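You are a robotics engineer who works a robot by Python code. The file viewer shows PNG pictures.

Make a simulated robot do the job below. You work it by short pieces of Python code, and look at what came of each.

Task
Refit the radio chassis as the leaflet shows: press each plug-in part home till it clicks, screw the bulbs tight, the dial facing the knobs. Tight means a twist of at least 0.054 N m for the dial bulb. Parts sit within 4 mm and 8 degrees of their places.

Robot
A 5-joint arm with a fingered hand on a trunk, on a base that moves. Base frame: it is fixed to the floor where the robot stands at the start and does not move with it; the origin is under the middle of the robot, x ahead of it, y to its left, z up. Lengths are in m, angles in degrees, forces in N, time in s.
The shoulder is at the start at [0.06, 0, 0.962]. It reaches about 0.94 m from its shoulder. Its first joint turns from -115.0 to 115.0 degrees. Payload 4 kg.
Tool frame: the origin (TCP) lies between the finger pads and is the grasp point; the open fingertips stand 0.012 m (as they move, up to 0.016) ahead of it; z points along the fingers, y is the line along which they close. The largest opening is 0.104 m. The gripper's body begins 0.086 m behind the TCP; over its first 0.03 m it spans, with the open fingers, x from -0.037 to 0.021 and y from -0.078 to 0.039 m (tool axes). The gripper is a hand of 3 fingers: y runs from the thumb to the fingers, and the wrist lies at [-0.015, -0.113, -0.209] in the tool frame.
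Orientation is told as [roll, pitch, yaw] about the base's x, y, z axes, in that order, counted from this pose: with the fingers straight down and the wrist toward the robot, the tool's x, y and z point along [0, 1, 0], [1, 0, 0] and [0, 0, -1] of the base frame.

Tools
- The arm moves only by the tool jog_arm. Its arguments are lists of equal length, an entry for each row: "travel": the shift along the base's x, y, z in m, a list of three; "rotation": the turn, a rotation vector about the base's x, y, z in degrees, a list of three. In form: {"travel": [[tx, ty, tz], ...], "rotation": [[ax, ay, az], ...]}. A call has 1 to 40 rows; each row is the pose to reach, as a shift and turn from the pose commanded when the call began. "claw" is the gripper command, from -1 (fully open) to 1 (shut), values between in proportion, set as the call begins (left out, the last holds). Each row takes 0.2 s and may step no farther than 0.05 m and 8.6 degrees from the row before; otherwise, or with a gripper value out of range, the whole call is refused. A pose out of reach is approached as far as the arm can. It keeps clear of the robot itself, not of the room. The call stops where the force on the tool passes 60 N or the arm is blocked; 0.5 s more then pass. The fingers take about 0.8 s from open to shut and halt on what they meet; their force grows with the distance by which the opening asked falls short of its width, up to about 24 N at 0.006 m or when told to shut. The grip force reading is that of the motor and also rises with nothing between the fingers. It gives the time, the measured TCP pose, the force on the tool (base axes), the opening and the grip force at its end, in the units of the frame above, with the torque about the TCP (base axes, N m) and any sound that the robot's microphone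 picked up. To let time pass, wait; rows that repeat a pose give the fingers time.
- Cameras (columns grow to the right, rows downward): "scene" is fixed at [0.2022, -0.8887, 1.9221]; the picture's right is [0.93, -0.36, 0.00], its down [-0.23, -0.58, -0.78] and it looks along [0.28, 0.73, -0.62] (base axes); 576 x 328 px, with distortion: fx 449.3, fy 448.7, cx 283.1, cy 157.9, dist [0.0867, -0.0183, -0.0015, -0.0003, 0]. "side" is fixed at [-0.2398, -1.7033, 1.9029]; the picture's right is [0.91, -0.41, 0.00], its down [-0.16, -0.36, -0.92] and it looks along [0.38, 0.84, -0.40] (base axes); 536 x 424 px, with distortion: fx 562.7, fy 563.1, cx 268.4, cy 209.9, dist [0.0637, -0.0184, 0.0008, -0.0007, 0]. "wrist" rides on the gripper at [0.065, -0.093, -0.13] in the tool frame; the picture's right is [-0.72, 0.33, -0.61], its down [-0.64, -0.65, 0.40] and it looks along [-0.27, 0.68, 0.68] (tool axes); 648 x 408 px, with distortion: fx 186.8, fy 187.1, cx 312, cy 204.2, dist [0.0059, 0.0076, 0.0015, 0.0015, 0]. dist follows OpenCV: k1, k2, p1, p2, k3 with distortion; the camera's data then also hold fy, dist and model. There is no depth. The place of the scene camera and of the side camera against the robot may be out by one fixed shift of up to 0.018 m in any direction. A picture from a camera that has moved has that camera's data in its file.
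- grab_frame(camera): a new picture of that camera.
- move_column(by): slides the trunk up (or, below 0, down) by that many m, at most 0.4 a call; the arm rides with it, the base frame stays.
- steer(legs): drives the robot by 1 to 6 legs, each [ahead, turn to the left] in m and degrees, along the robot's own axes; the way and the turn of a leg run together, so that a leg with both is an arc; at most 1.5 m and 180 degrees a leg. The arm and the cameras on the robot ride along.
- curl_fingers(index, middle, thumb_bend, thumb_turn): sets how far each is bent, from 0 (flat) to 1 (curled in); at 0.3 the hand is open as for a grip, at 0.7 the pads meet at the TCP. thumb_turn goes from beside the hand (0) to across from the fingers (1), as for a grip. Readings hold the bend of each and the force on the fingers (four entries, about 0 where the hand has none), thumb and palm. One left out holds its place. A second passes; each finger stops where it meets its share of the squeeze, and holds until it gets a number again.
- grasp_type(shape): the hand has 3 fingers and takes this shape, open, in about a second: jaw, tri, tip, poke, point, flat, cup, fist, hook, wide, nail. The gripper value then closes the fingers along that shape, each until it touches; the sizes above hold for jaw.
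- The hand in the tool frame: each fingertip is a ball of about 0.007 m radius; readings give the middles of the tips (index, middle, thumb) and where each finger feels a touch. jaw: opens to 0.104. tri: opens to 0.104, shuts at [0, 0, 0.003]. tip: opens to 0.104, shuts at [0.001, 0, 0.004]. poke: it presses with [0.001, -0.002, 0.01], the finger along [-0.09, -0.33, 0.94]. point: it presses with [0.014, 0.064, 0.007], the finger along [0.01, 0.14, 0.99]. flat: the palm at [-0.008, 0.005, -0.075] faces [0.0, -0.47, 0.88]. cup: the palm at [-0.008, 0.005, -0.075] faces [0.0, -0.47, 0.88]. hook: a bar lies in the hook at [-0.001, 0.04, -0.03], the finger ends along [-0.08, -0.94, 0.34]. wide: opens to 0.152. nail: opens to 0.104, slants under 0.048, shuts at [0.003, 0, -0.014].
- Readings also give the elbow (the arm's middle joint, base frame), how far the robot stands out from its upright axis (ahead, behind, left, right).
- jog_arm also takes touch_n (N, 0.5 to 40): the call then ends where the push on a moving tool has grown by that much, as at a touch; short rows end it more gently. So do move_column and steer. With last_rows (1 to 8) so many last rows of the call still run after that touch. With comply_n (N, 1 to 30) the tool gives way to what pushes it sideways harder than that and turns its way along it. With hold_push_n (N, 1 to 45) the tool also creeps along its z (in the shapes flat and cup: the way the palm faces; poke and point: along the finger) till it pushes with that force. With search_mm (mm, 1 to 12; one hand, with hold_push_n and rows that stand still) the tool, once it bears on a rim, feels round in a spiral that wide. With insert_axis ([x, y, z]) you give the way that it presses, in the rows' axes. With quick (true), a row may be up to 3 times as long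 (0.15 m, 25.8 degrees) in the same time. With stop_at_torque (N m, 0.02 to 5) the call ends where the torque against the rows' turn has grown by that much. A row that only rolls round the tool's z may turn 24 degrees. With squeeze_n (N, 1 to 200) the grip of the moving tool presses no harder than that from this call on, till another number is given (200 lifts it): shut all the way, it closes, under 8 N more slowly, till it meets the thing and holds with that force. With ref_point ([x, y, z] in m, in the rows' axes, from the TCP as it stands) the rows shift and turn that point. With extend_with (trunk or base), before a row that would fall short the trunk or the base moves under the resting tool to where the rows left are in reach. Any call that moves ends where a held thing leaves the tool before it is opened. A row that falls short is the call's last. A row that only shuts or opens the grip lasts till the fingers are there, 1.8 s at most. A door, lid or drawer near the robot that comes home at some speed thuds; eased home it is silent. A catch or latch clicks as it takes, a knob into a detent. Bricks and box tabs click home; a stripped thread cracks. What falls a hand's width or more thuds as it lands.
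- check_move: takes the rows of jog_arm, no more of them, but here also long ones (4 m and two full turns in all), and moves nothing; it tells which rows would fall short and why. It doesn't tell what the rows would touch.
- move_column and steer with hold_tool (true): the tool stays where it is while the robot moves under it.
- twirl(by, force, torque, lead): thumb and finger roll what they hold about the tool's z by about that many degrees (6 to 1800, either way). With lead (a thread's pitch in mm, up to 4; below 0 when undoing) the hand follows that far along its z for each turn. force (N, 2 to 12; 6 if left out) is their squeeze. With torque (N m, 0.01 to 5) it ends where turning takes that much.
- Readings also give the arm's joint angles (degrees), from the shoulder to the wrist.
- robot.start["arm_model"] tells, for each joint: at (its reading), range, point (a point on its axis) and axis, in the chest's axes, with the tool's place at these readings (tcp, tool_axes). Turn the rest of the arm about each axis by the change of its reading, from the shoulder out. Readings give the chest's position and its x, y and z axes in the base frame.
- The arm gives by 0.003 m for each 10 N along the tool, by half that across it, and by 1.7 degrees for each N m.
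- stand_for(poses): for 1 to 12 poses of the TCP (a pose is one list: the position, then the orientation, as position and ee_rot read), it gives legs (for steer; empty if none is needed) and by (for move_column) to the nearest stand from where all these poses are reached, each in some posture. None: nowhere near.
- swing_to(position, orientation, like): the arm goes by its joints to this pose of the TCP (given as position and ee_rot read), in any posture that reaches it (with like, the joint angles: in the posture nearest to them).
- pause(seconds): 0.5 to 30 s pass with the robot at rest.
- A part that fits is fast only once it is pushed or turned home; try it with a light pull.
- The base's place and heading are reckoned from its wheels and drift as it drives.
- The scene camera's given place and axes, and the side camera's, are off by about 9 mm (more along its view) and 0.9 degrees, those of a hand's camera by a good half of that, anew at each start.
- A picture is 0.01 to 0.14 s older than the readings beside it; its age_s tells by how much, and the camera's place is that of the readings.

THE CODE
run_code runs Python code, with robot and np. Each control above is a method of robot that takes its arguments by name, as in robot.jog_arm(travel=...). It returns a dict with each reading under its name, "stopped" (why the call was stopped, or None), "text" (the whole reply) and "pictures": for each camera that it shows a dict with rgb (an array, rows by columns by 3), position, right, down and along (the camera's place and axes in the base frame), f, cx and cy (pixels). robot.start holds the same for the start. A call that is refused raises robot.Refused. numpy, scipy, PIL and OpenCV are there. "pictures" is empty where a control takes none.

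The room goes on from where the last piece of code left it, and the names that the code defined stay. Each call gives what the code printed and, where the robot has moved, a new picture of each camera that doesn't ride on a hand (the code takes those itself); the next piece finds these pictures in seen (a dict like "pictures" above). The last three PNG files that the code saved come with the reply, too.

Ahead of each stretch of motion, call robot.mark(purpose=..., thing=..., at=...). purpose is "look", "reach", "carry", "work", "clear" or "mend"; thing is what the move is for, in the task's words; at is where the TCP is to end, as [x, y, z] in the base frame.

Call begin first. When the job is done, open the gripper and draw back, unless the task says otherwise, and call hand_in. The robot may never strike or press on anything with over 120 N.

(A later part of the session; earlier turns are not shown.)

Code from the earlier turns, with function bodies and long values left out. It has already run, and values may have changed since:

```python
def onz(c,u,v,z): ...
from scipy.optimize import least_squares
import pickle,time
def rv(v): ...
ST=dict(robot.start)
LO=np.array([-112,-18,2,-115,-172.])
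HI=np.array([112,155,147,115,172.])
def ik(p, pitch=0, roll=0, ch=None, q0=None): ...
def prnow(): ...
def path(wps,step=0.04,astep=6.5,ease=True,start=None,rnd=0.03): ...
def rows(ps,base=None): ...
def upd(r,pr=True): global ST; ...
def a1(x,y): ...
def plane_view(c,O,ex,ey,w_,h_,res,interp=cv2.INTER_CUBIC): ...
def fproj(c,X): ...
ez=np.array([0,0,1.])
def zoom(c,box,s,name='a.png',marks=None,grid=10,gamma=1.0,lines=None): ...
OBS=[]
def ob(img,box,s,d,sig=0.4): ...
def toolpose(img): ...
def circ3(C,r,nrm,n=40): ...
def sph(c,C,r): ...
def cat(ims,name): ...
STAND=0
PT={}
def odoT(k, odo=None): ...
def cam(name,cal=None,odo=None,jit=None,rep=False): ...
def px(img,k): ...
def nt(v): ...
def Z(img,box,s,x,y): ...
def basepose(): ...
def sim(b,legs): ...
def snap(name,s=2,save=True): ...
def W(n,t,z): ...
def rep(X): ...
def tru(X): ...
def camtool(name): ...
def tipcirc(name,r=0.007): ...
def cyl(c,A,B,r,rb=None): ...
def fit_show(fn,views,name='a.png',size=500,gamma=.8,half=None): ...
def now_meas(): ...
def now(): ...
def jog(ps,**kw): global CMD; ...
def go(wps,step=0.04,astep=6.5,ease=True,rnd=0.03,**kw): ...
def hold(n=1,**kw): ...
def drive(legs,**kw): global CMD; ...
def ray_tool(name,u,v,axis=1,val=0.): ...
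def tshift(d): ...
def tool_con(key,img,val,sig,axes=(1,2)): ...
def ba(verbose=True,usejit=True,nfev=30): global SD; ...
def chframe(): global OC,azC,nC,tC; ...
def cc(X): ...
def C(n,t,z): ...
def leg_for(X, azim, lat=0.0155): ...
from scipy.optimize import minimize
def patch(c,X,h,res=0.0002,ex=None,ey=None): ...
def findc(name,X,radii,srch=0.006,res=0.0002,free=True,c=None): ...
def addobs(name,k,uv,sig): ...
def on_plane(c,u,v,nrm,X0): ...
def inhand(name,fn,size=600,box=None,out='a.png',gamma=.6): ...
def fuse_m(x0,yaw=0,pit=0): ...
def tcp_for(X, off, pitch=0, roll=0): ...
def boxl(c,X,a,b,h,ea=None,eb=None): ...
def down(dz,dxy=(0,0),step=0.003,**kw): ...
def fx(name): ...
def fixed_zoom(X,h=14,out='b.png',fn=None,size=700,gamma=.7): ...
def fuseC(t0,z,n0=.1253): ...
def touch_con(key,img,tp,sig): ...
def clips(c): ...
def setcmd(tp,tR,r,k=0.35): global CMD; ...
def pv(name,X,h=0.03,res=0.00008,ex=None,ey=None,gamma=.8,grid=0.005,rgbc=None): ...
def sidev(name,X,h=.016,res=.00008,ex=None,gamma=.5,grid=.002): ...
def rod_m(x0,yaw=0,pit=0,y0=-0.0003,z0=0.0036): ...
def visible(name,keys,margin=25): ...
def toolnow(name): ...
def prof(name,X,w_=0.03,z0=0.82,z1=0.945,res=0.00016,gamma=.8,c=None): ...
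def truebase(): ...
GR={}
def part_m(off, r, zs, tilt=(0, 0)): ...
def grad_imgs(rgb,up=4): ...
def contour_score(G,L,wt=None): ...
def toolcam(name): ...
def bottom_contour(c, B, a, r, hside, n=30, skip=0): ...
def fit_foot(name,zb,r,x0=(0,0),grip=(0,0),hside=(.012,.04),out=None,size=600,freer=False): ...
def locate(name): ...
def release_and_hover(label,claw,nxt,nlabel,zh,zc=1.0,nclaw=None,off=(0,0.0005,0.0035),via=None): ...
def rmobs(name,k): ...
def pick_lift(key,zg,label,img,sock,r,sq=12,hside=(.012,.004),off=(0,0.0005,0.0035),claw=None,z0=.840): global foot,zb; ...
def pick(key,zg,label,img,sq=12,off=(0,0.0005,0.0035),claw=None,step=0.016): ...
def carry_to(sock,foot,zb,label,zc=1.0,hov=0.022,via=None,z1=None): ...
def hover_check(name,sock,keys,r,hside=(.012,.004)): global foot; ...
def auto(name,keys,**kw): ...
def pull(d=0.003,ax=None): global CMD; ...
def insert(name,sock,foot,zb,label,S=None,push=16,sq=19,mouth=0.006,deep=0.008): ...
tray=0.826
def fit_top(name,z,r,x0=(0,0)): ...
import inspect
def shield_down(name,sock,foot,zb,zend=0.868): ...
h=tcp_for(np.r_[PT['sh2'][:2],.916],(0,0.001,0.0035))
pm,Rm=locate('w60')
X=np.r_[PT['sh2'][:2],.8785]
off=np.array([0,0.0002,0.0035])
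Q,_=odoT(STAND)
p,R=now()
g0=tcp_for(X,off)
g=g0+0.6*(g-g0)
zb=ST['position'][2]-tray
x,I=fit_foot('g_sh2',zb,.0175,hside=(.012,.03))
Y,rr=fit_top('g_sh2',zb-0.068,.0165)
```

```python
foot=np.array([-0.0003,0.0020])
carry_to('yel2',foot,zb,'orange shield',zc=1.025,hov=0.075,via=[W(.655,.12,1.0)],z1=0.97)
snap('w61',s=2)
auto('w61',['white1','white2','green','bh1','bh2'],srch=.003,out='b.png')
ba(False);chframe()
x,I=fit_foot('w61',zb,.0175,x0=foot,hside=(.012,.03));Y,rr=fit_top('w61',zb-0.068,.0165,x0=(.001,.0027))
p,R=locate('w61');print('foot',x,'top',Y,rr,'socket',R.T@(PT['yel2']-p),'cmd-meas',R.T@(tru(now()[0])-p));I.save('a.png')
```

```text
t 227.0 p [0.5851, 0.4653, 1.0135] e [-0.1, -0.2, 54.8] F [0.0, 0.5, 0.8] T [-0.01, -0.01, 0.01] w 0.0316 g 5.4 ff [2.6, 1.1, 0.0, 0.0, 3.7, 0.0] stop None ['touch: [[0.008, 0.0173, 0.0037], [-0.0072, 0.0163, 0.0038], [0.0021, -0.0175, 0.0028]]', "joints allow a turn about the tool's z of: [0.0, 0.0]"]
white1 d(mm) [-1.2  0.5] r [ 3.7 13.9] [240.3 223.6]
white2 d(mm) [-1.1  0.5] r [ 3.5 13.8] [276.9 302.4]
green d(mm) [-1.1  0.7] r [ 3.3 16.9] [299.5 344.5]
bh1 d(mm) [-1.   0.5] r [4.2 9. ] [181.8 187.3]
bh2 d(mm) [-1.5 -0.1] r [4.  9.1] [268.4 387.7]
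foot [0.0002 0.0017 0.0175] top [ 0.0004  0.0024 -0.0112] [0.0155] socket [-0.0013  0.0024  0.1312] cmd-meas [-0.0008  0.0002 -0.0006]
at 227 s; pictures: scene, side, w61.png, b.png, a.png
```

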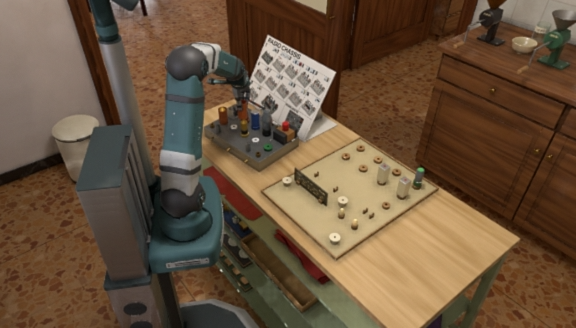

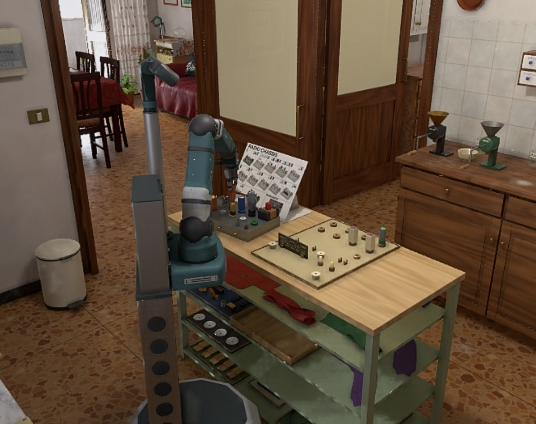

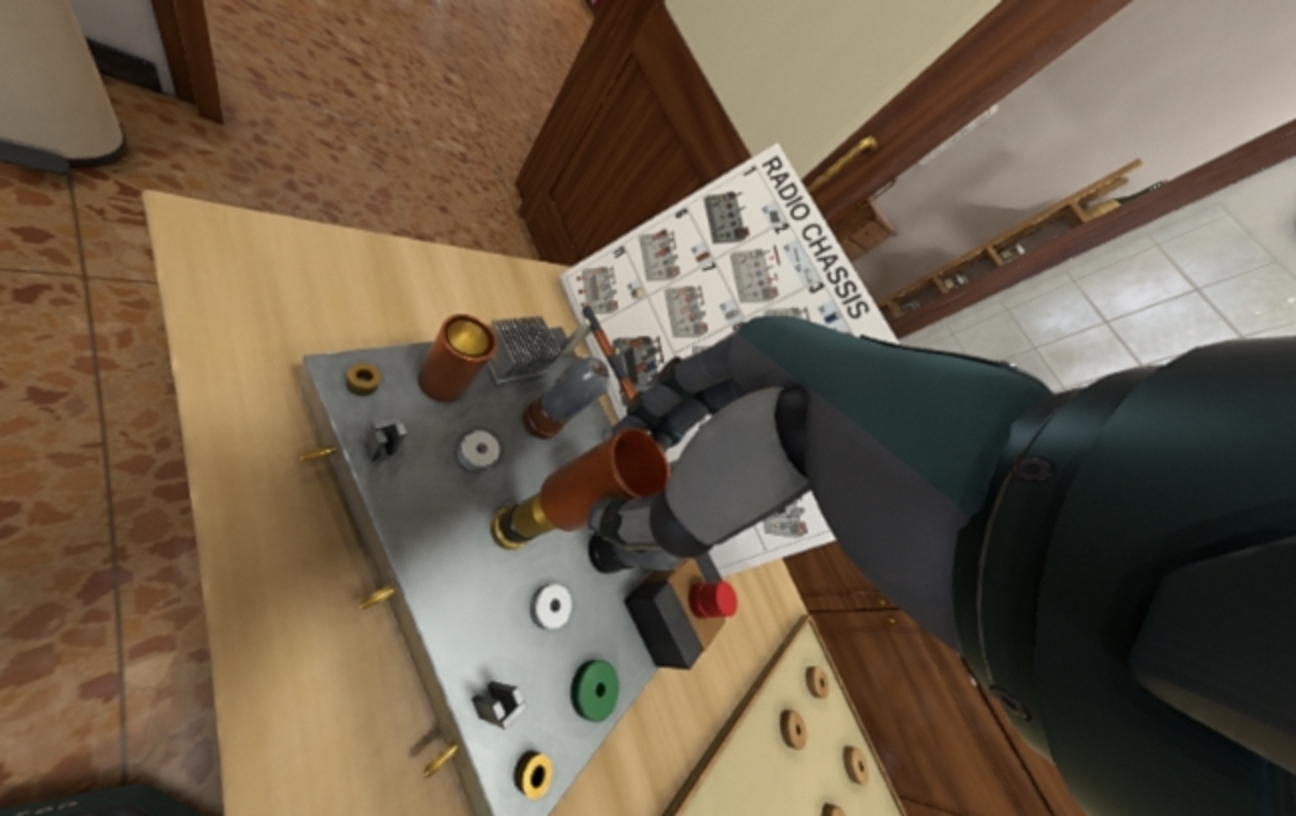

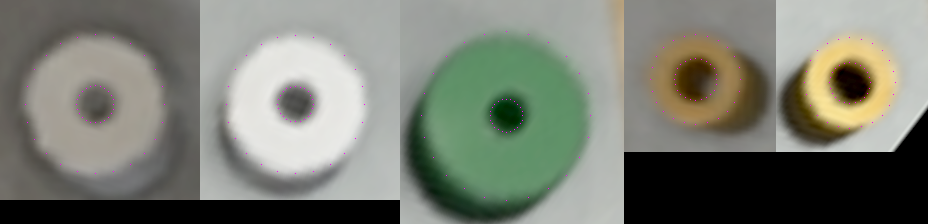

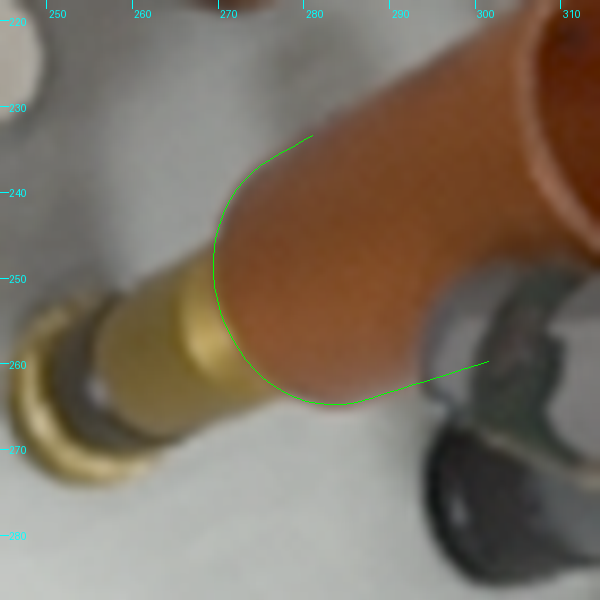

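```python
r=shield_down('w61','yel2',np.array([.0001,.0017]),zb,zend=0.868)
if r['stopped'] is None:
    r=down(0.007,step=0.0023,touch_n=11,claw=1,squeeze_n=14);print('bottom z',r['position'][2]-zb,ST['fingertips'])
time.sleep(.3);snap('w62',save=False);auto('w62',['white1','white2','green','bh1','bh2'],srch=.003,out='b.png');ba(False)
c=cam('w62');L=[fproj(c,circ3(np.r_[PT['yel2'][:2],z],.0176,ez)) for z in(.870,.938)]
zoom(c,(220,170,380,330),6,'a.png',gamma=.8,lines=L)
```

```text
err [ 0.0011 -0.      0.    ]
t 231.3 p [0.5841, 0.4651, 0.9246] e [-0.1, -0.3, 54.8] F [-0.1, 0.9, 0.4] T [0.02, -0.02, 0.01] w 0.0319 g 5.1 ff [2.6, 1.6, 0.0, 0.1, 3.6, 0.0] stop None ['touch: [[0.0073, 0.0172, 0.0037], [-0.0072, 0.0163, 0.003], [0.0017, -0.0166, 0.0032]]', "joints allow a turn about the tool's z of: [0.0, 0.0]"]
bottom z 0.8677999999999999 [[0.0091, 0.0219, 0.0044], [-0.0086, 0.0206, 0.0024], [0.0006, -0.0237, 0.003]]
t 232.5 p [0.5872, 0.4659, 0.9227] e [-0.1, -0.4, 54.7] F [0.5, -0.4, 9.1] T [0.01, 0.01, -0.03] w 0.0288 g 13.9 ff [7.2, 6.2, 0.0, 0.1, 13.3, 0.0] stop None ['touch: [[0.0081, 0.0167, 0.0037], [-0.0071, 0.0159, 0.0029], [0.0002, -0.0167, 0.0033]]', "joints allow a turn about the tool's z of: [0.0, 0.0]"]
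bottom z 0.8658999999999999 [[0.0089, 0.0207, 0.0039], [-0.0092, 0.0199, 0.0038], [-0.0002, -0.023, 0.0037]]
white1 d(mm) [0.5 0. ] r [ 3.7 13.9] [266.1 197.5]
white2 d(mm) [ 0.7 -0.2] r [ 3.7 14. ] [316.3 298.4]
green d(mm) [ 0.9 -0.2] r [ 3.7 17.1] [347.4 353.9]
bh1 d(mm) [ 0.7 -0.1] r [4.4 8.9] [192.4 144.5]
at 232 s; pictures: scene, side, b.png, a.png
```

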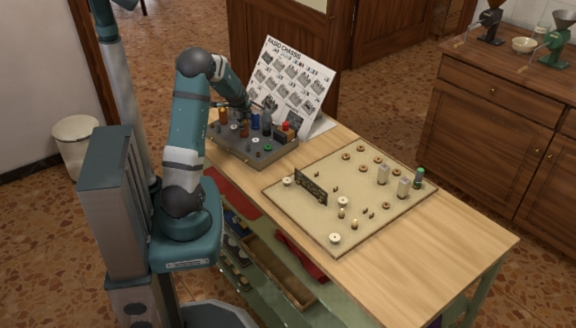

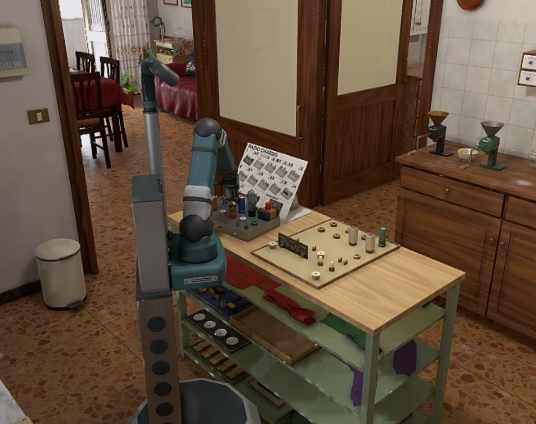

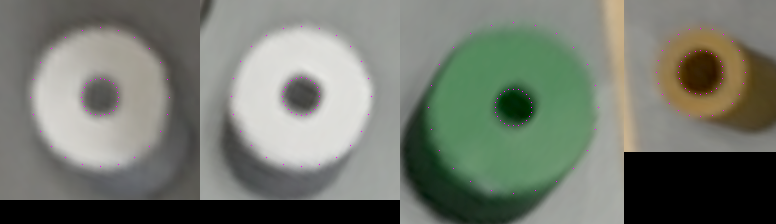

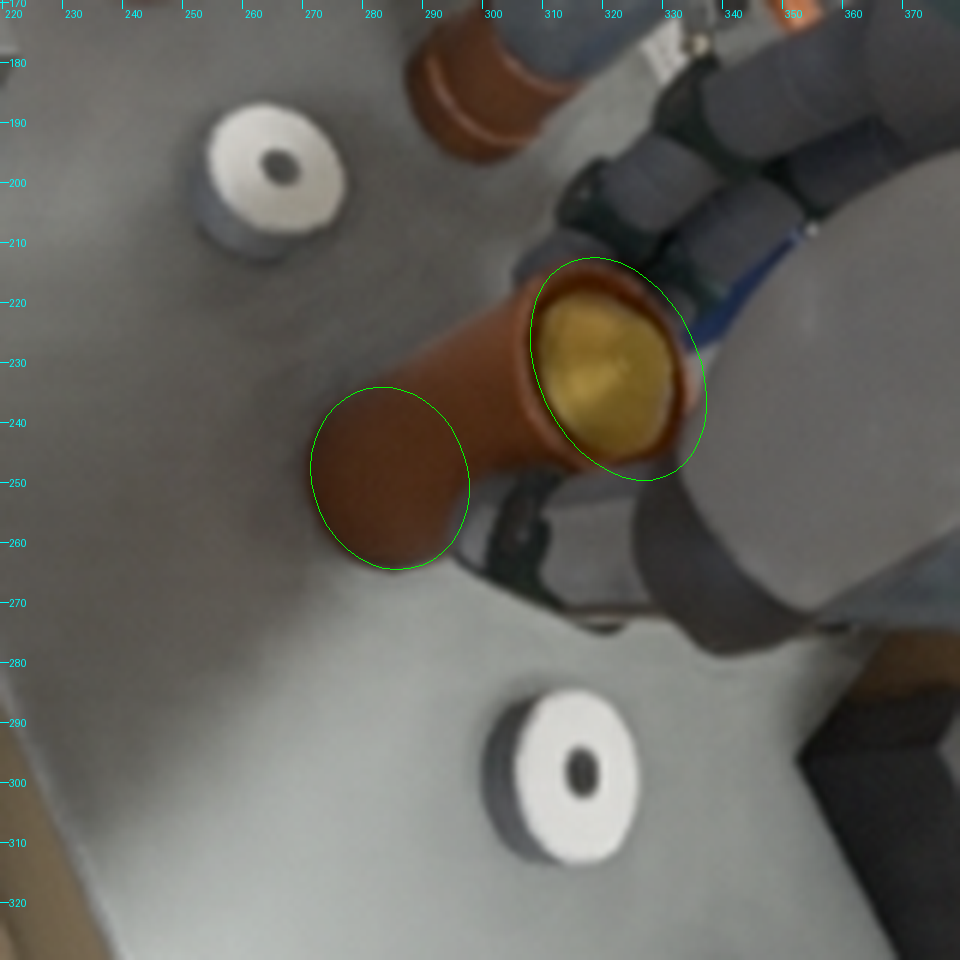

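```python
def let_go(label,claw,zc):
    p,R=now();pm,_=now_meas()
    robot.mark(purpose='clear',thing=label,at=[p[0],p[1],zc])
    return jog([(np.r_[p[:2],max(p[2],pm[2]-.001)],R)],claw=claw)
let_go('orange shield',0.18,1.0)
p,R=now();h=tcp_for(np.r_[PT['if1'][:2],.928],(0,0.0005,0.0035))
robot.mark(purpose='reach',thing='square IF can',at=h.tolist())
go([np.r_[p[:2],.99],np.r_[rep(W(.69,.14,1))[:2],.99],np.r_[h[:2],.97],h],rnd=0.025);time.sleep(.5)
snap('w63',s=2)
auto('w63',['if1','if2','eye','knob2'],srch=.004,out='b.png')
```

```text
t 233.1 p [0.5851, 0.4669, 0.9223] e [0.0, -0.1, 54.7] F [0.1, 0.3, -0.2] T [0.02, 0.0, 0.0] w 0.0336 g 0.1 ff [0.0, 0.0, 0.0, 0.0, 0.1, 0.0] stop None ["joints allow a turn about the tool's z of: [0.0, 0.0]"]
t 237.2 p [0.9687, 0.0719, 0.9322] e [-0.1, 0.1, 4.9] F [-0.1, -0.2, -0.3] T [0.0, -0.01, 0.02] w 0.0443 g 0.2 ff [0.0, 0.0, 0.1, 0.0, 0.0, 0.0] stop None ["joints allow a turn about the tool's z of: [0.0, 0.0]"]
if1 d(mm) [ 0.1 -0.9] r [3.5] [298.9 242.9]
if2 d(mm) [-5.  -0.3] r [1.4] [355.4 275.6]
eye d(mm) [4.5 5.1] r [10.4] [356.5 214.4]
at 237 s; pictures: scene, side, w63.png, b.png
```

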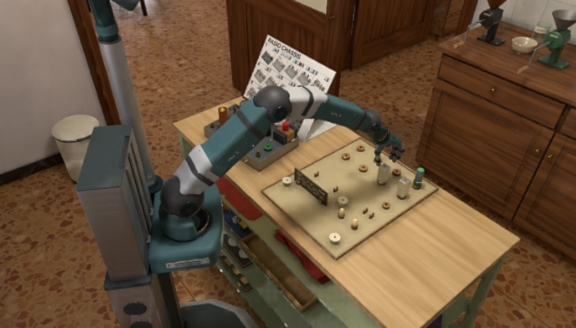

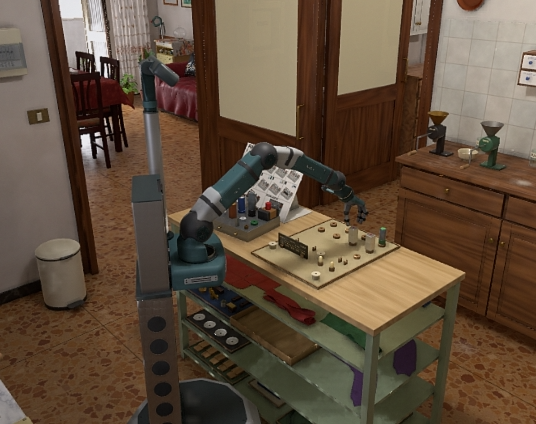

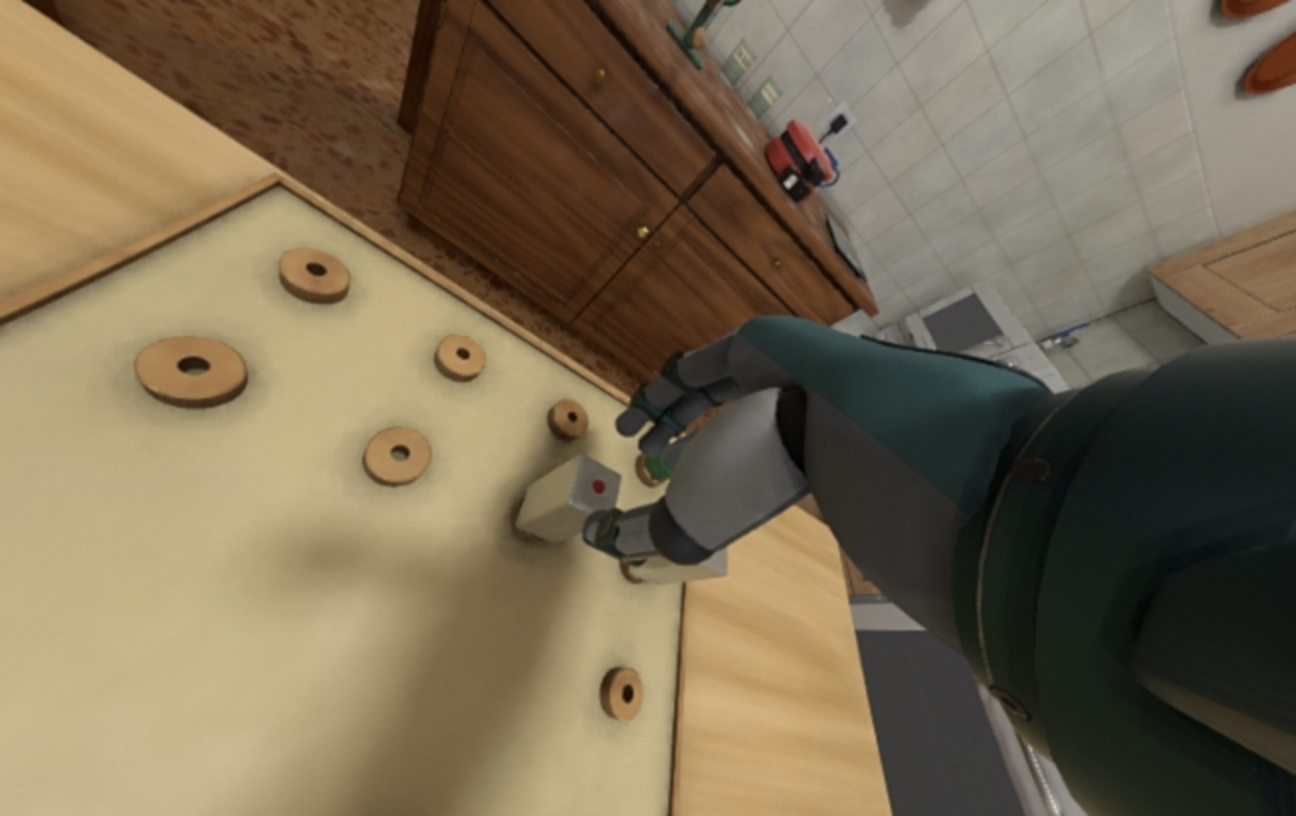

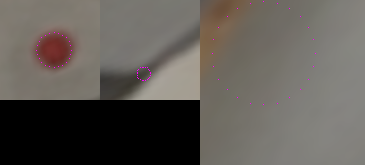

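```python
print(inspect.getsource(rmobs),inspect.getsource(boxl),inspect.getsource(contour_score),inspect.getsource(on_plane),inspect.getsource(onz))
rmobs('w63',['if2','eye']) if 'keys' in inspect.signature(rmobs).parameters or True else None
print([o for o in OBS if o[0]=='w63'])
c=cam('w63');zoom(c,(250,218,320,288),14,'a.png',gamma=.8,grid=5)
```

```text
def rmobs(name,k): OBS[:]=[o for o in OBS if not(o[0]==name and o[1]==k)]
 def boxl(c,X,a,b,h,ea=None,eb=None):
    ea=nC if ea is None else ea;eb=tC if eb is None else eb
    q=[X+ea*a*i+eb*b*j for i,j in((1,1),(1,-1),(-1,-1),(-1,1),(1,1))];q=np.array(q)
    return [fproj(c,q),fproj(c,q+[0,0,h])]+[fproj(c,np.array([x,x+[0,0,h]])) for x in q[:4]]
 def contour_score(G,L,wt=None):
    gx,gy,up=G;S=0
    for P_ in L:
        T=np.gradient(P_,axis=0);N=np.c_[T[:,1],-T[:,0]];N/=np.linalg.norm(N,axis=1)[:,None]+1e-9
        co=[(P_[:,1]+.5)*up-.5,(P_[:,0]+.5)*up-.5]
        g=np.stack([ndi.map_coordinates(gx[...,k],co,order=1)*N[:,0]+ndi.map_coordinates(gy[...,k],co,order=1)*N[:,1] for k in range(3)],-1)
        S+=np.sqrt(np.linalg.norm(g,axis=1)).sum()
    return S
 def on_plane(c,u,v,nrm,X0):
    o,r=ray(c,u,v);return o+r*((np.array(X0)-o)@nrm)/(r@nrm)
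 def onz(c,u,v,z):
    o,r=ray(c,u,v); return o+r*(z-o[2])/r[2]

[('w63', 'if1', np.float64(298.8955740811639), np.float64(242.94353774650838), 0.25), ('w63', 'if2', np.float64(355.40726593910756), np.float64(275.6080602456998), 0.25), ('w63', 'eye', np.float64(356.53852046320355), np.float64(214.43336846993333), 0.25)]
at 237 s; pictures: a.png
```

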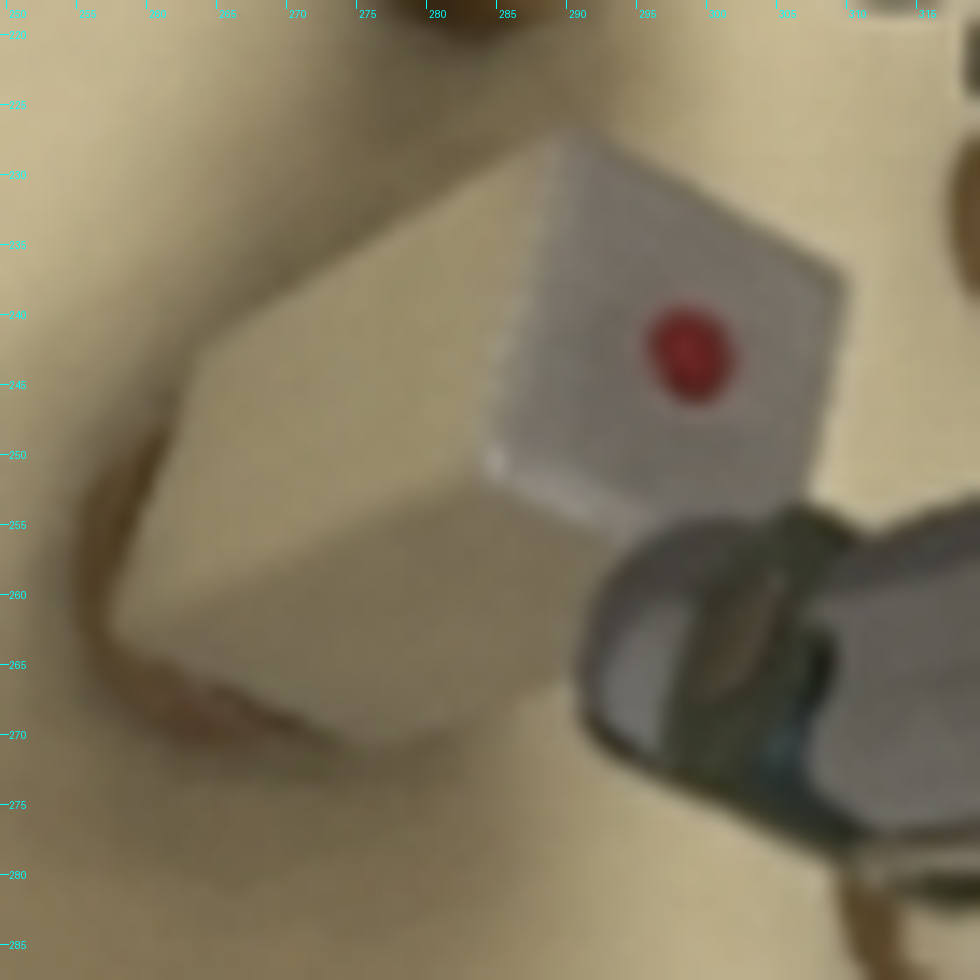

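```python
rmobs('w63','if2');rmobs('w63','eye');ba(False);c=cam('w63')
T=[onz(c,u,v,.9045) for u,v in[(284,251.5),(289.5,226.3),(310.3,236.8)]]
B=[onz(c,u,v,.840) for u,v in[(276,271.2),(257,263),(263.5,242.5)]]
for S in(T,B):
    for a,b in zip(S[:-1],S[1:]): d=b-a;print(np.linalg.norm(d),np.degrees(np.arctan2(d[1],d[0])))
    print((S[0]+S[2])/2,PT['if1'])
```

```text
0.028508893380065195 20.875865902354477
0.028679516771915305 -71.1215034380546
[0.9642 0.0792 0.9045] [0.964  0.0798 0.9066]
0.027521482674351193 106.16101084387519
0.027328327575515357 19.712485783539236
[0.9636 0.0799 0.84  ] [0.964  0.0798 0.9066]
at 237 s; pictures: none, as the robot has not moved
```

```python
pick('if1',0.893,'square IF can','w63',sq=10,off=(0,0.0,0.0035))
zb=GR['if1']['ztcp']-.840
p,R=now();robot.mark(purpose='carry',thing='square IF can',at=rep(PT['white1']+[0,0,zb]).tolist())
go([p+[0,0,.035]],step=0.015);time.sleep(.4);snap('l_if1',save=False)
def canl(c,x,zb,h=.066,a=.014):
    # x: foot x,y ; top x,y ; yaw(deg)  -> visible outline in tool frame
    B=np.array([x[0],x[1],zb]);T=np.array([x[2],x[3],zb-h]);ax=(T-B)/np.linalg.norm(T-B)
    e1=np.array([np.cos(np.radians(x[4])),np.sin(np.radians(x[4])),0]);e1-=ax*(e1@ax);e1/=np.linalg.norm(e1);e2=np.cross(e1,ax)
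    if e2[1]<0:e2=-e2
    P=lambda O,i,j:O+a*i*e1+a*j*e2
    seg=lambda A,Bb,s0=.08,s1=.92,n=16:fproj(c,A+(Bb-A)*np.linspace(s0,s1,n)[:,None])
    return [seg(P(B,1,1),P(B,1,-1)),seg(P(B,1,-1),P(B,-1,-1)),seg(P(B,1,1),P(T,1,1),.05,.7,24),seg(P(B,-1,-1),P(T,-1,-1),.03,.25,8),seg(P(B,1,-1),P(T,1,-1),.05,.9,20),seg(P(T,1,1),P(T,1,-1)),seg(P(T,1,1),P(T,-1,1))]
def fit_can(name,zb,x0=(0,0,0,0,0)):
    c=toolcam(name);G=grad_imgs(c['rgb']);sc=np.array([.001]*4+[1.5]);x0=np.array(x0,float)
    f=lambda y:-contour_score(G,canl(c,x0+y*sc,zb));best=None;rng=np.random.default_rng(0)
    for k in range(12):
        y0=rng.normal(size=5)*(1.2 if k else 0);s=minimize(f,y0,method='Nelder-Mead',options=dict(xatol=.03,initial_simplex=np.vstack([y0,y0+np.eye(5)*.7])))
        if best is None or s.fun<best.fun:best=s
    x=x0+best.x*sc;return x,zoom(c,(262,205,342,285),8,None,lines=canl(c,x,zb),gamma=.75)
x1,i1=fit_can('g_if1',zb);x2,i2=fit_can('l_if1',zb);print(zb,x1,x2);cat([i1,i2],'a.png')
```

```text
corr [-0.0003 -0.0002  0.0009]
t 238.3 p [0.9705, 0.0717, 0.8966] e [-0.2, 0.0, 4.9] F [-0.1, 0.3, 0.3] T [0.01, 0.01, -0.02] w 0.0443 g 0.0 ff [0.0, 0.1, 0.0, 0.0, 0.0, 0.0] stop None ["joints allow a turn about the tool's z of: [0.0, 0.0]"]
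t 239.6 p [0.9709, 0.07, 0.8967] e [-0.2, 0.0, 4.9] F [0.2, -1.2, 0.0] T [0.0, -0.01, -0.03] w 0.028 g 10.2 ff [1.3, 1.5, 0.1, 0.0, 2.9, 0.0] stop None ['mean force: [-0.08, -0.01, 0.19]', 'touch: [[0.0079, 0.0126, 0.0043], [-0.0084, 0.0161, 0.0046], [0.0012, -0.016, 0.0022]]', "joints allow a turn about the tool's z of: [0.0, 0.0]"]
[[0.0091, 0.0184, 0.0032], [-0.0088, 0.0227, 0.0037], [0.0002, -0.0219, 0.003]]
{'top': array([ 0.0012,  0.0002, -0.0103]), 'ztcp': np.float64(0.8963839149319782)}
t 240.9 p [0.9713, 0.0709, 0.9324] e [-0.2, 0.0, 4.9] F [0.0, 0.9, -0.8] T [-0.02, -0.01, -0.02] w 0.0264 g 10.0 ff [4.8, 4.2, 0.0, 0.0, 9.0, 0.1] stop None ['touch: [[0.0081, 0.0136, 0.0044], [-0.0098, 0.0159, 0.0038], [0.0011, -0.0155, 0.0023]]', "joints allow a turn about the tool's z of: [0.0, 0.0]"]
0.05638391493197825 [ -0.0001  -0.0009   0.0005  -0.0017 -12.0893] [-0.0001 -0.0003  0.0002 -0.0005 -8.6361]
at 241 s; pictures: scene, side, a.png
```

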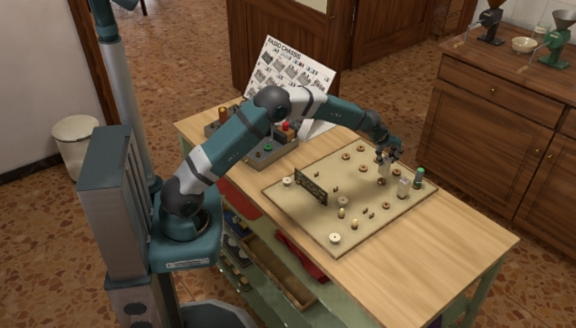

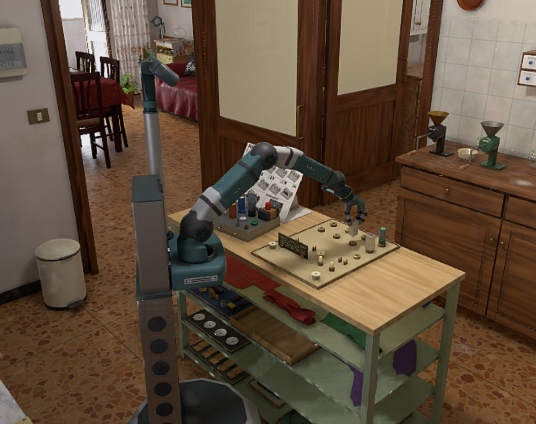

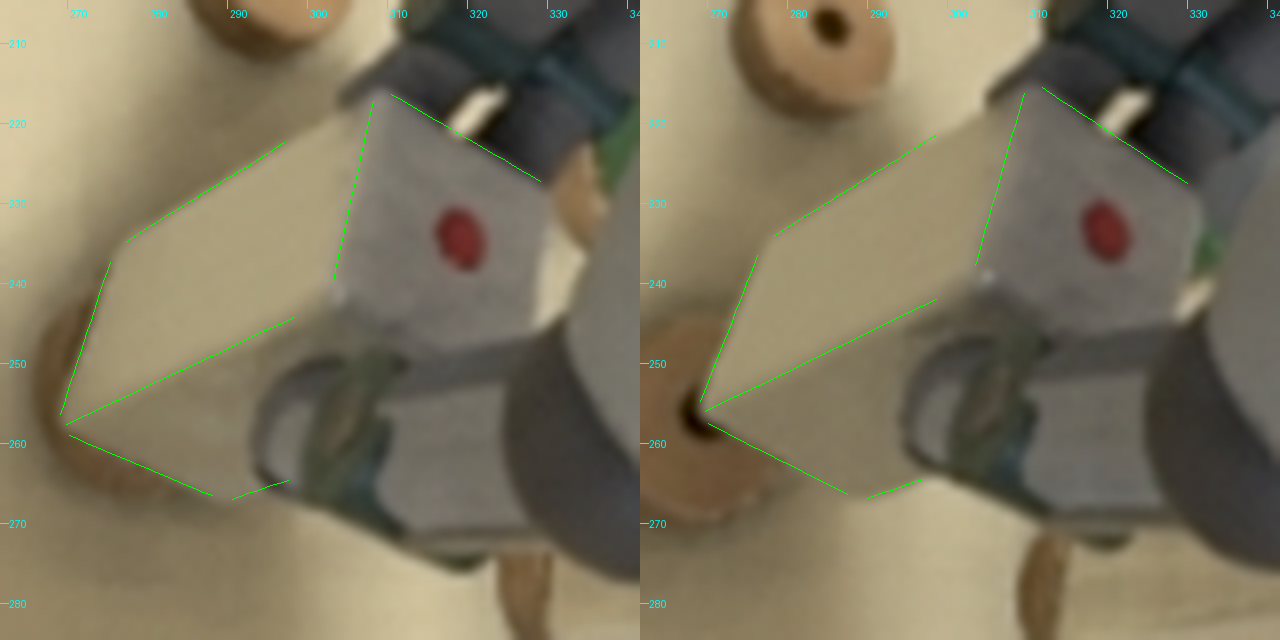

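```python
print(ST['stands out'],truebase(),nt(np.r_[truebase()[:2],0]))
def arc(b,L,th,s=1.):
    x,y,h=b;h0=np.radians(h);t=np.radians(th)*s;l=L*s
    ch=l*(np.sinc(t/2/np.pi));return np.array([x+ch*np.cos(h0+t/2),y+ch*np.sin(h0+t/2),h+th*s])
def sh_of(b): return np.array([b[0]+.06*np.cos(np.radians(b[2])),b[1]+.06*np.sin(np.radians(b[2]))])
def yaw_at(b,X):
    d=np.array(X[:2])-sh_of(b);r=np.linalg.norm(d);return np.degrees(np.arctan2(d[1],d[0])-np.arcsin(.0155/r)),r
def plan_arc(X,yaw,rad,b=None):
    b=truebase() if b is None else b
    s=least_squares(lambda x:(np.array(yaw_at(arc(b,*x),X))-[yaw,rad])*[.01,1],[-.4,-50],x_scale=[.1,10]);return s.x,arc(b,*s.x)
b0=truebase()
for rad in(.66,.70,.73):
    lg,b1=plan_arc(PT['white1'],18,rad);print(rad,lg,b1,nt(np.r_[b1[:2],0]),'J1',b1[2]-18)
lg,b1=plan_arc(PT['white1'],18,.70)
def ride(b1,X,b):  # where a point fixed to the robot, at X when the base is at b1, is when the base is at b
    return (rv([0,0,b[2]-b1[2]])@np.r_[np.array(X[:2])-b1[:2],0])[:2]+b[:2]
for s in np.linspace(0,1,6):
    b=arc(b0,*lg,s);print(np.round(nt(np.r_[b[:2],0]),3),np.round(nt(np.r_[ride(b1,PT['white1'],b),1]),3))
c=fx('side');c=dict(c);c['rgb']=seen['side']['rgb']
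zoom(c,(0,0,536,424),2,'a.png',grid=0,lines=[fproj(c,circ3(np.r_[arc(b0,*lg,s)[:2],0.0],.34,ez)) for s in(0,.5,1)])
```

```text
[0.785, 0.286, 0.326, 0.326] [  0.2063   0.0126 -12.9375] [ 0.2011 -0.0479  0.    ]
0.66 [ -0.4897 -78.8546] [ -0.0696   0.3705 -91.7921] [0.0411 0.3748 0.    ] J1 -109.79209836614982
0.7 [ -0.5029 -67.3068] [ -0.1197   0.3573 -80.2443] [-0.0107  0.3767  0.    ] J1 -98.24427538346269
0.73 [ -0.5154 -59.3036] [ -0.1564   0.346  -72.241 ] [-0.049   0.3766  0.    ] J1 -90.24104509065495
[ 0.201 -0.048  0.   ] [0.496 0.579 1.   ]
[0.12  0.012 0.   ] [0.553 0.553 1.   ]
[0.056 0.089 0.   ] [0.603 0.514 1.   ]
[0.011 0.179 0.   ] [0.642 0.465 1.   ]
[-0.011  0.276  0.   ] [0.669 0.408 1.   ]
[-0.011  0.377  0.   ] [0.681 0.346 1.   ]
at 241 s; pictures: a.png
```

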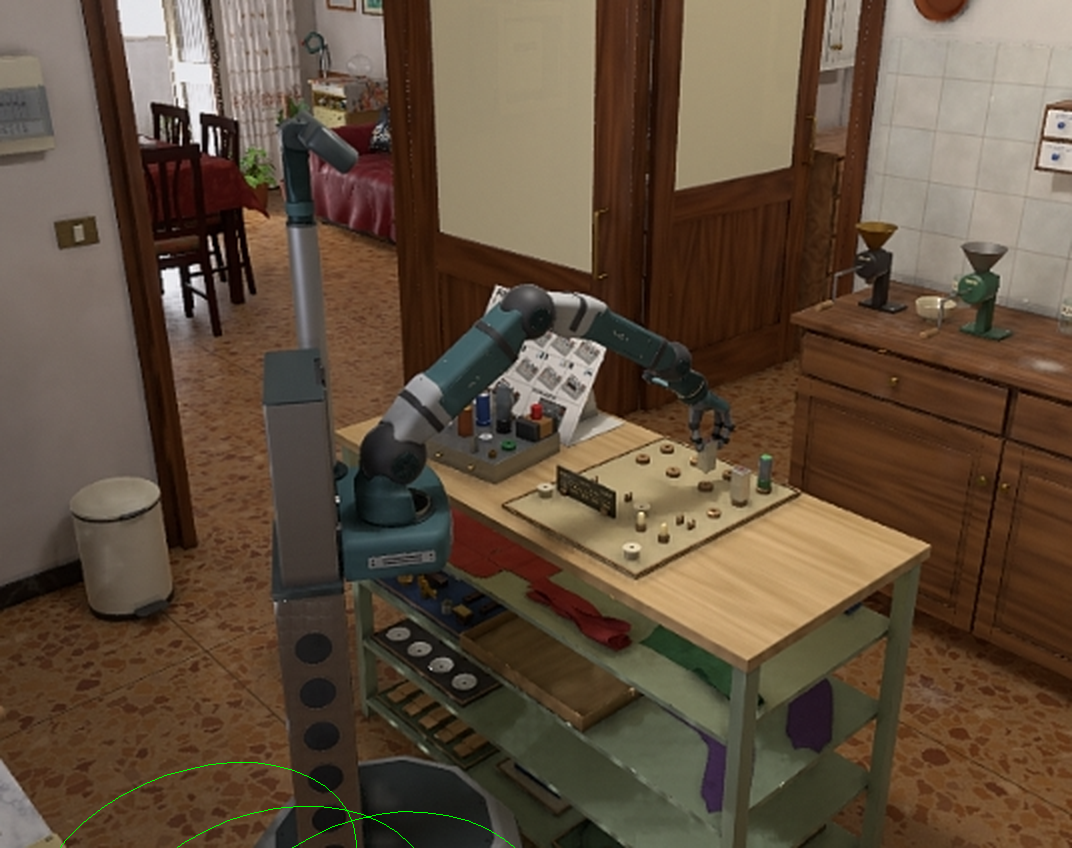

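```python
c=dict(fx('scene'));c['rgb']=seen['scene']['rgb']
cs=dict(fx('side'));cs['rgb']=seen['side']['rgb']
for z in(.75,.8,.9): print(z,[np.round(nt(onz(cs,u,v,z)),3) for u,v in[(28,418),(0,381)]])
lg,b1=plan_arc(PT['white1'],18,.68);print(lg,nt(np.r_[b1[:2],0]),b1[2]-18)
L=[fproj(c,circ3(np.r_[arc(b0,*lg,s)[:2],z],.34,ez)) for s,z in((1,0.0),(1,.8))]
L+=[fproj(c,np.array([W(-.44,t,.78) for t in np.linspace(-.3,1.2,20)]))]
zoom(c,(0,0,576,328),2.4,'a.png',grid=0,lines=L)
```

```text
0.75 [array([-0.412, -0.199,  0.75 ]), array([-0.418,  0.011,  0.75 ])]
0.8 [array([-0.425, -0.258,  0.8  ]), array([-0.431, -0.057,  0.8  ])]
0.9 [array([-0.452, -0.376,  0.9  ]), array([-0.457, -0.193,  0.9  ])]
[ -0.4958 -72.9598] [0.0151 0.376  0.    ] -103.89729752816713
at 241 s; pictures: a.png
```

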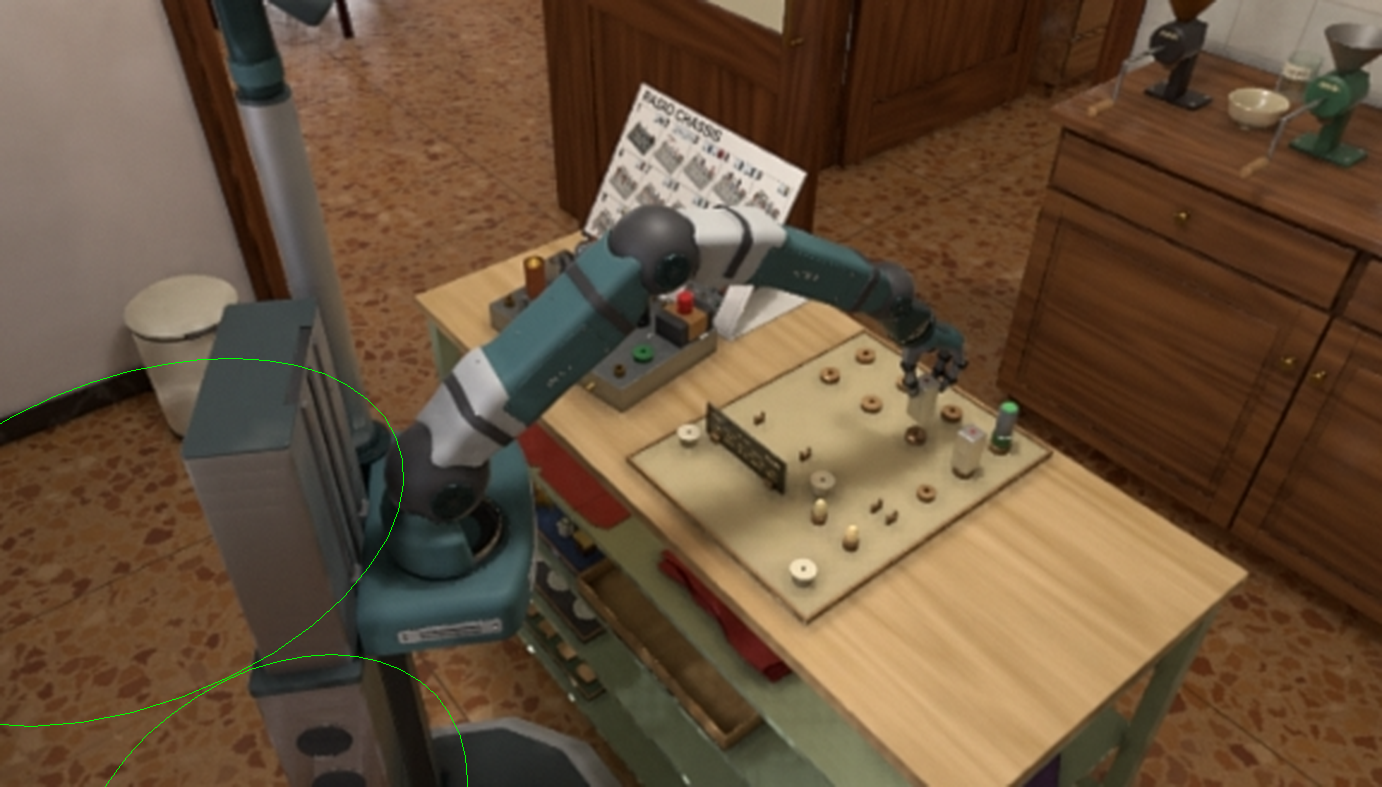

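```python
for rad in(.68,.69,.70):
    lg,b1=plan_arc(PT['white1'],18,rad)
    X0=rep(np.r_[ride(b1,PT['white1'],b0),1.0]);X0[2]=1.03
    p,R=now();ps=path([np.r_[p[:2]+[-.004,.003],.99],np.r_[rep(W(.68,.14,1))[:2],1.03],np.r_[rep(W(.62,.38,1))[:2],1.03],X0],step=.045)
    print(rad,len(ps),ik(X0)[0],robot.check_move(**rows(ps[:40]+[(X0-[0,0,.1],ps[-1][1])]))['text'][:400])
```

```text
0.68 24 [-103.9291   34.7004   77.4199   30.8797    0.    ] would fall short: row 24, 25 (row 24: the arm would meet the robot's body; short by 0.009 m and 1.0 degrees; the last pose is in reach with the trunk moved by 0.05 m; with extend_with the robot looks for a place from which the rows are in reach)
fingertips at the last pose, as now bent (base frame): [[0.24, 0.694, 0.926], [0.257, 0.696, 0.926], [0.247, 0.654, 0.927]]
0.69 24 [-101.0716   36.5063   74.4151   32.0786    0.    ] every row is in reach
fingertips at the last pose, as now bent (base frame): [[0.275, 0.705, 0.926], [0.292, 0.706, 0.926], [0.281, 0.665, 0.927]]
0.7 23 [-98.2762  38.375   71.2695  33.3556   0.    ] every row is in reach
fingertips at the last pose, as now bent (base frame): [[0.311, 0.714, 0.926], [0.328, 0.714, 0.926], [0.314, 0.673, 0.927]]
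at 241 s; pictures: scene, side
```

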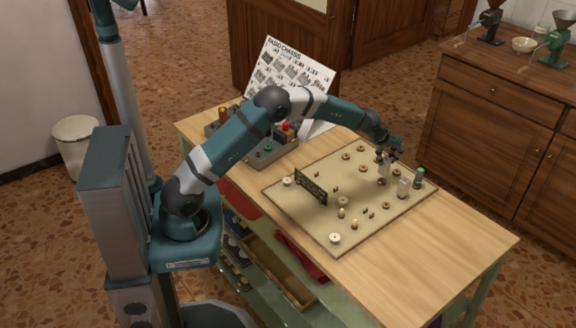

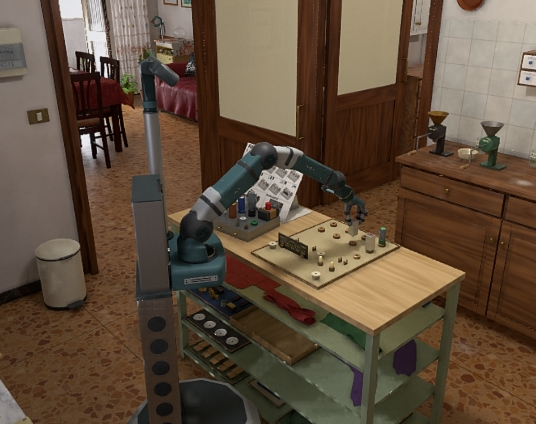

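```python
def plan2(X,yaw,rad,J1=-90,b=None):
    b=truebase() if b is None else b;th=yaw+J1-b[2]
    f=lambda x:arc(arc(b,x[0],th),x[1],0)
    s=least_squares(lambda x:(np.array(yaw_at(f(x),X))-[yaw,rad])*[.01,1],[-.3,-.2]);return [[s.x[0],th],[s.x[1],0]],f(s.x)
legs,b1=plan2(PT['white1'],18,.63);print(legs,nt(np.r_[b1[:2],0]))
for k,s in[(0,0),(0,.33),(0,.66),(0,1),(1,.5),(1,1)]:
    b=arc(b0,*legs[0],s) if k==0 else arc(arc(b0,*legs[0]),*legs[1],s);print(np.round(nt(np.r_[ride(b1,PT['white1'],b),1]),3))
X0=rep(np.r_[ride(b1,PT['white1'],b0),1.0]);X0[2]=1.035
p,R=now();robot.mark(purpose='carry',thing='square IF can',at=rep(PT['white1']+[0,0,zb]).tolist())
go([np.r_[p[:2]+[-.004,.003],.99],np.r_[rep(W(.68,.14,1))[:2],1.035],np.r_[rep(W(.62,.34,1))[:2],1.035],X0],step=.045)
drive(legs);time.sleep(.5);snap('w64',s=2);print(truebase(),b1)
auto('w64',['white2','green','bh1','bh2'],srch=.015,out='b.png')
```

```text
[[np.float64(-0.3016114283686049), np.float64(-59.06251938383918)], [np.float64(-0.17822829917576968), 0]] [0.0507 0.3785 0.    ]
[0.553 0.476 1.   ]
[0.631 0.392 1.   ]
[0.677 0.286 1.   ]
[0.685 0.168 1.   ]
[0.683 0.257 1.   ]
[0.681 0.346 1.   ]
t 245.7 p [0.4012, 0.6135, 1.0334] e [0.1, 0.1, 76.5] F [0.6, 0.6, -0.6] T [-0.03, -0.01, -0.02] w 0.0255 g 10.3 ff [4.3, 4.2, 0.0, 0.0, 8.4, 0.0] stop None ['touch: [[0.009, 0.014, 0.0042], [-0.0101, 0.0163, 0.0045], [0.0014, -0.0146, 0.0035]]', "joints allow a turn about the tool's z of: [0.0, 0.0]"]
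t 250.3 p [0.5664, 0.5141, 1.0328] e [0.2, 0.1, 15.9] F [-0.1, 0.0, 0.1] T [0.02, 0.01, 0.03] w 0.0254 g 10.4 ff [4.9, 4.0, 0.0, 0.0, 8.8, 0.0] stop None ['touch: [[0.0085, 0.0144, 0.0039], [-0.0099, 0.0164, 0.0037], [0.0016, -0.0159, 0.0031]]']
base [ -0.0502   0.3812 -73.9066] [-0.0515, 0.3825, -73.8]
[ -0.0588   0.3825 -73.5236] [ -0.0615   0.3769 -72.    ]
white2 d(mm) [-0.3 -8. ] r [ 3.3 13.8] [312.3 297.6]
green d(mm) [-1.5 -8.2] r [ 2.6 17.1] [338.9 308.1]
bh1 d(mm) [ 2.4 -5.9] r [4.6 8.9] [176.1 283. ]
bh2 d(mm) [-1.5 -7.7] r [3.7 9. ] [337.4 346. ]
at 250 s; pictures: scene, side, w64.png, b.png
```

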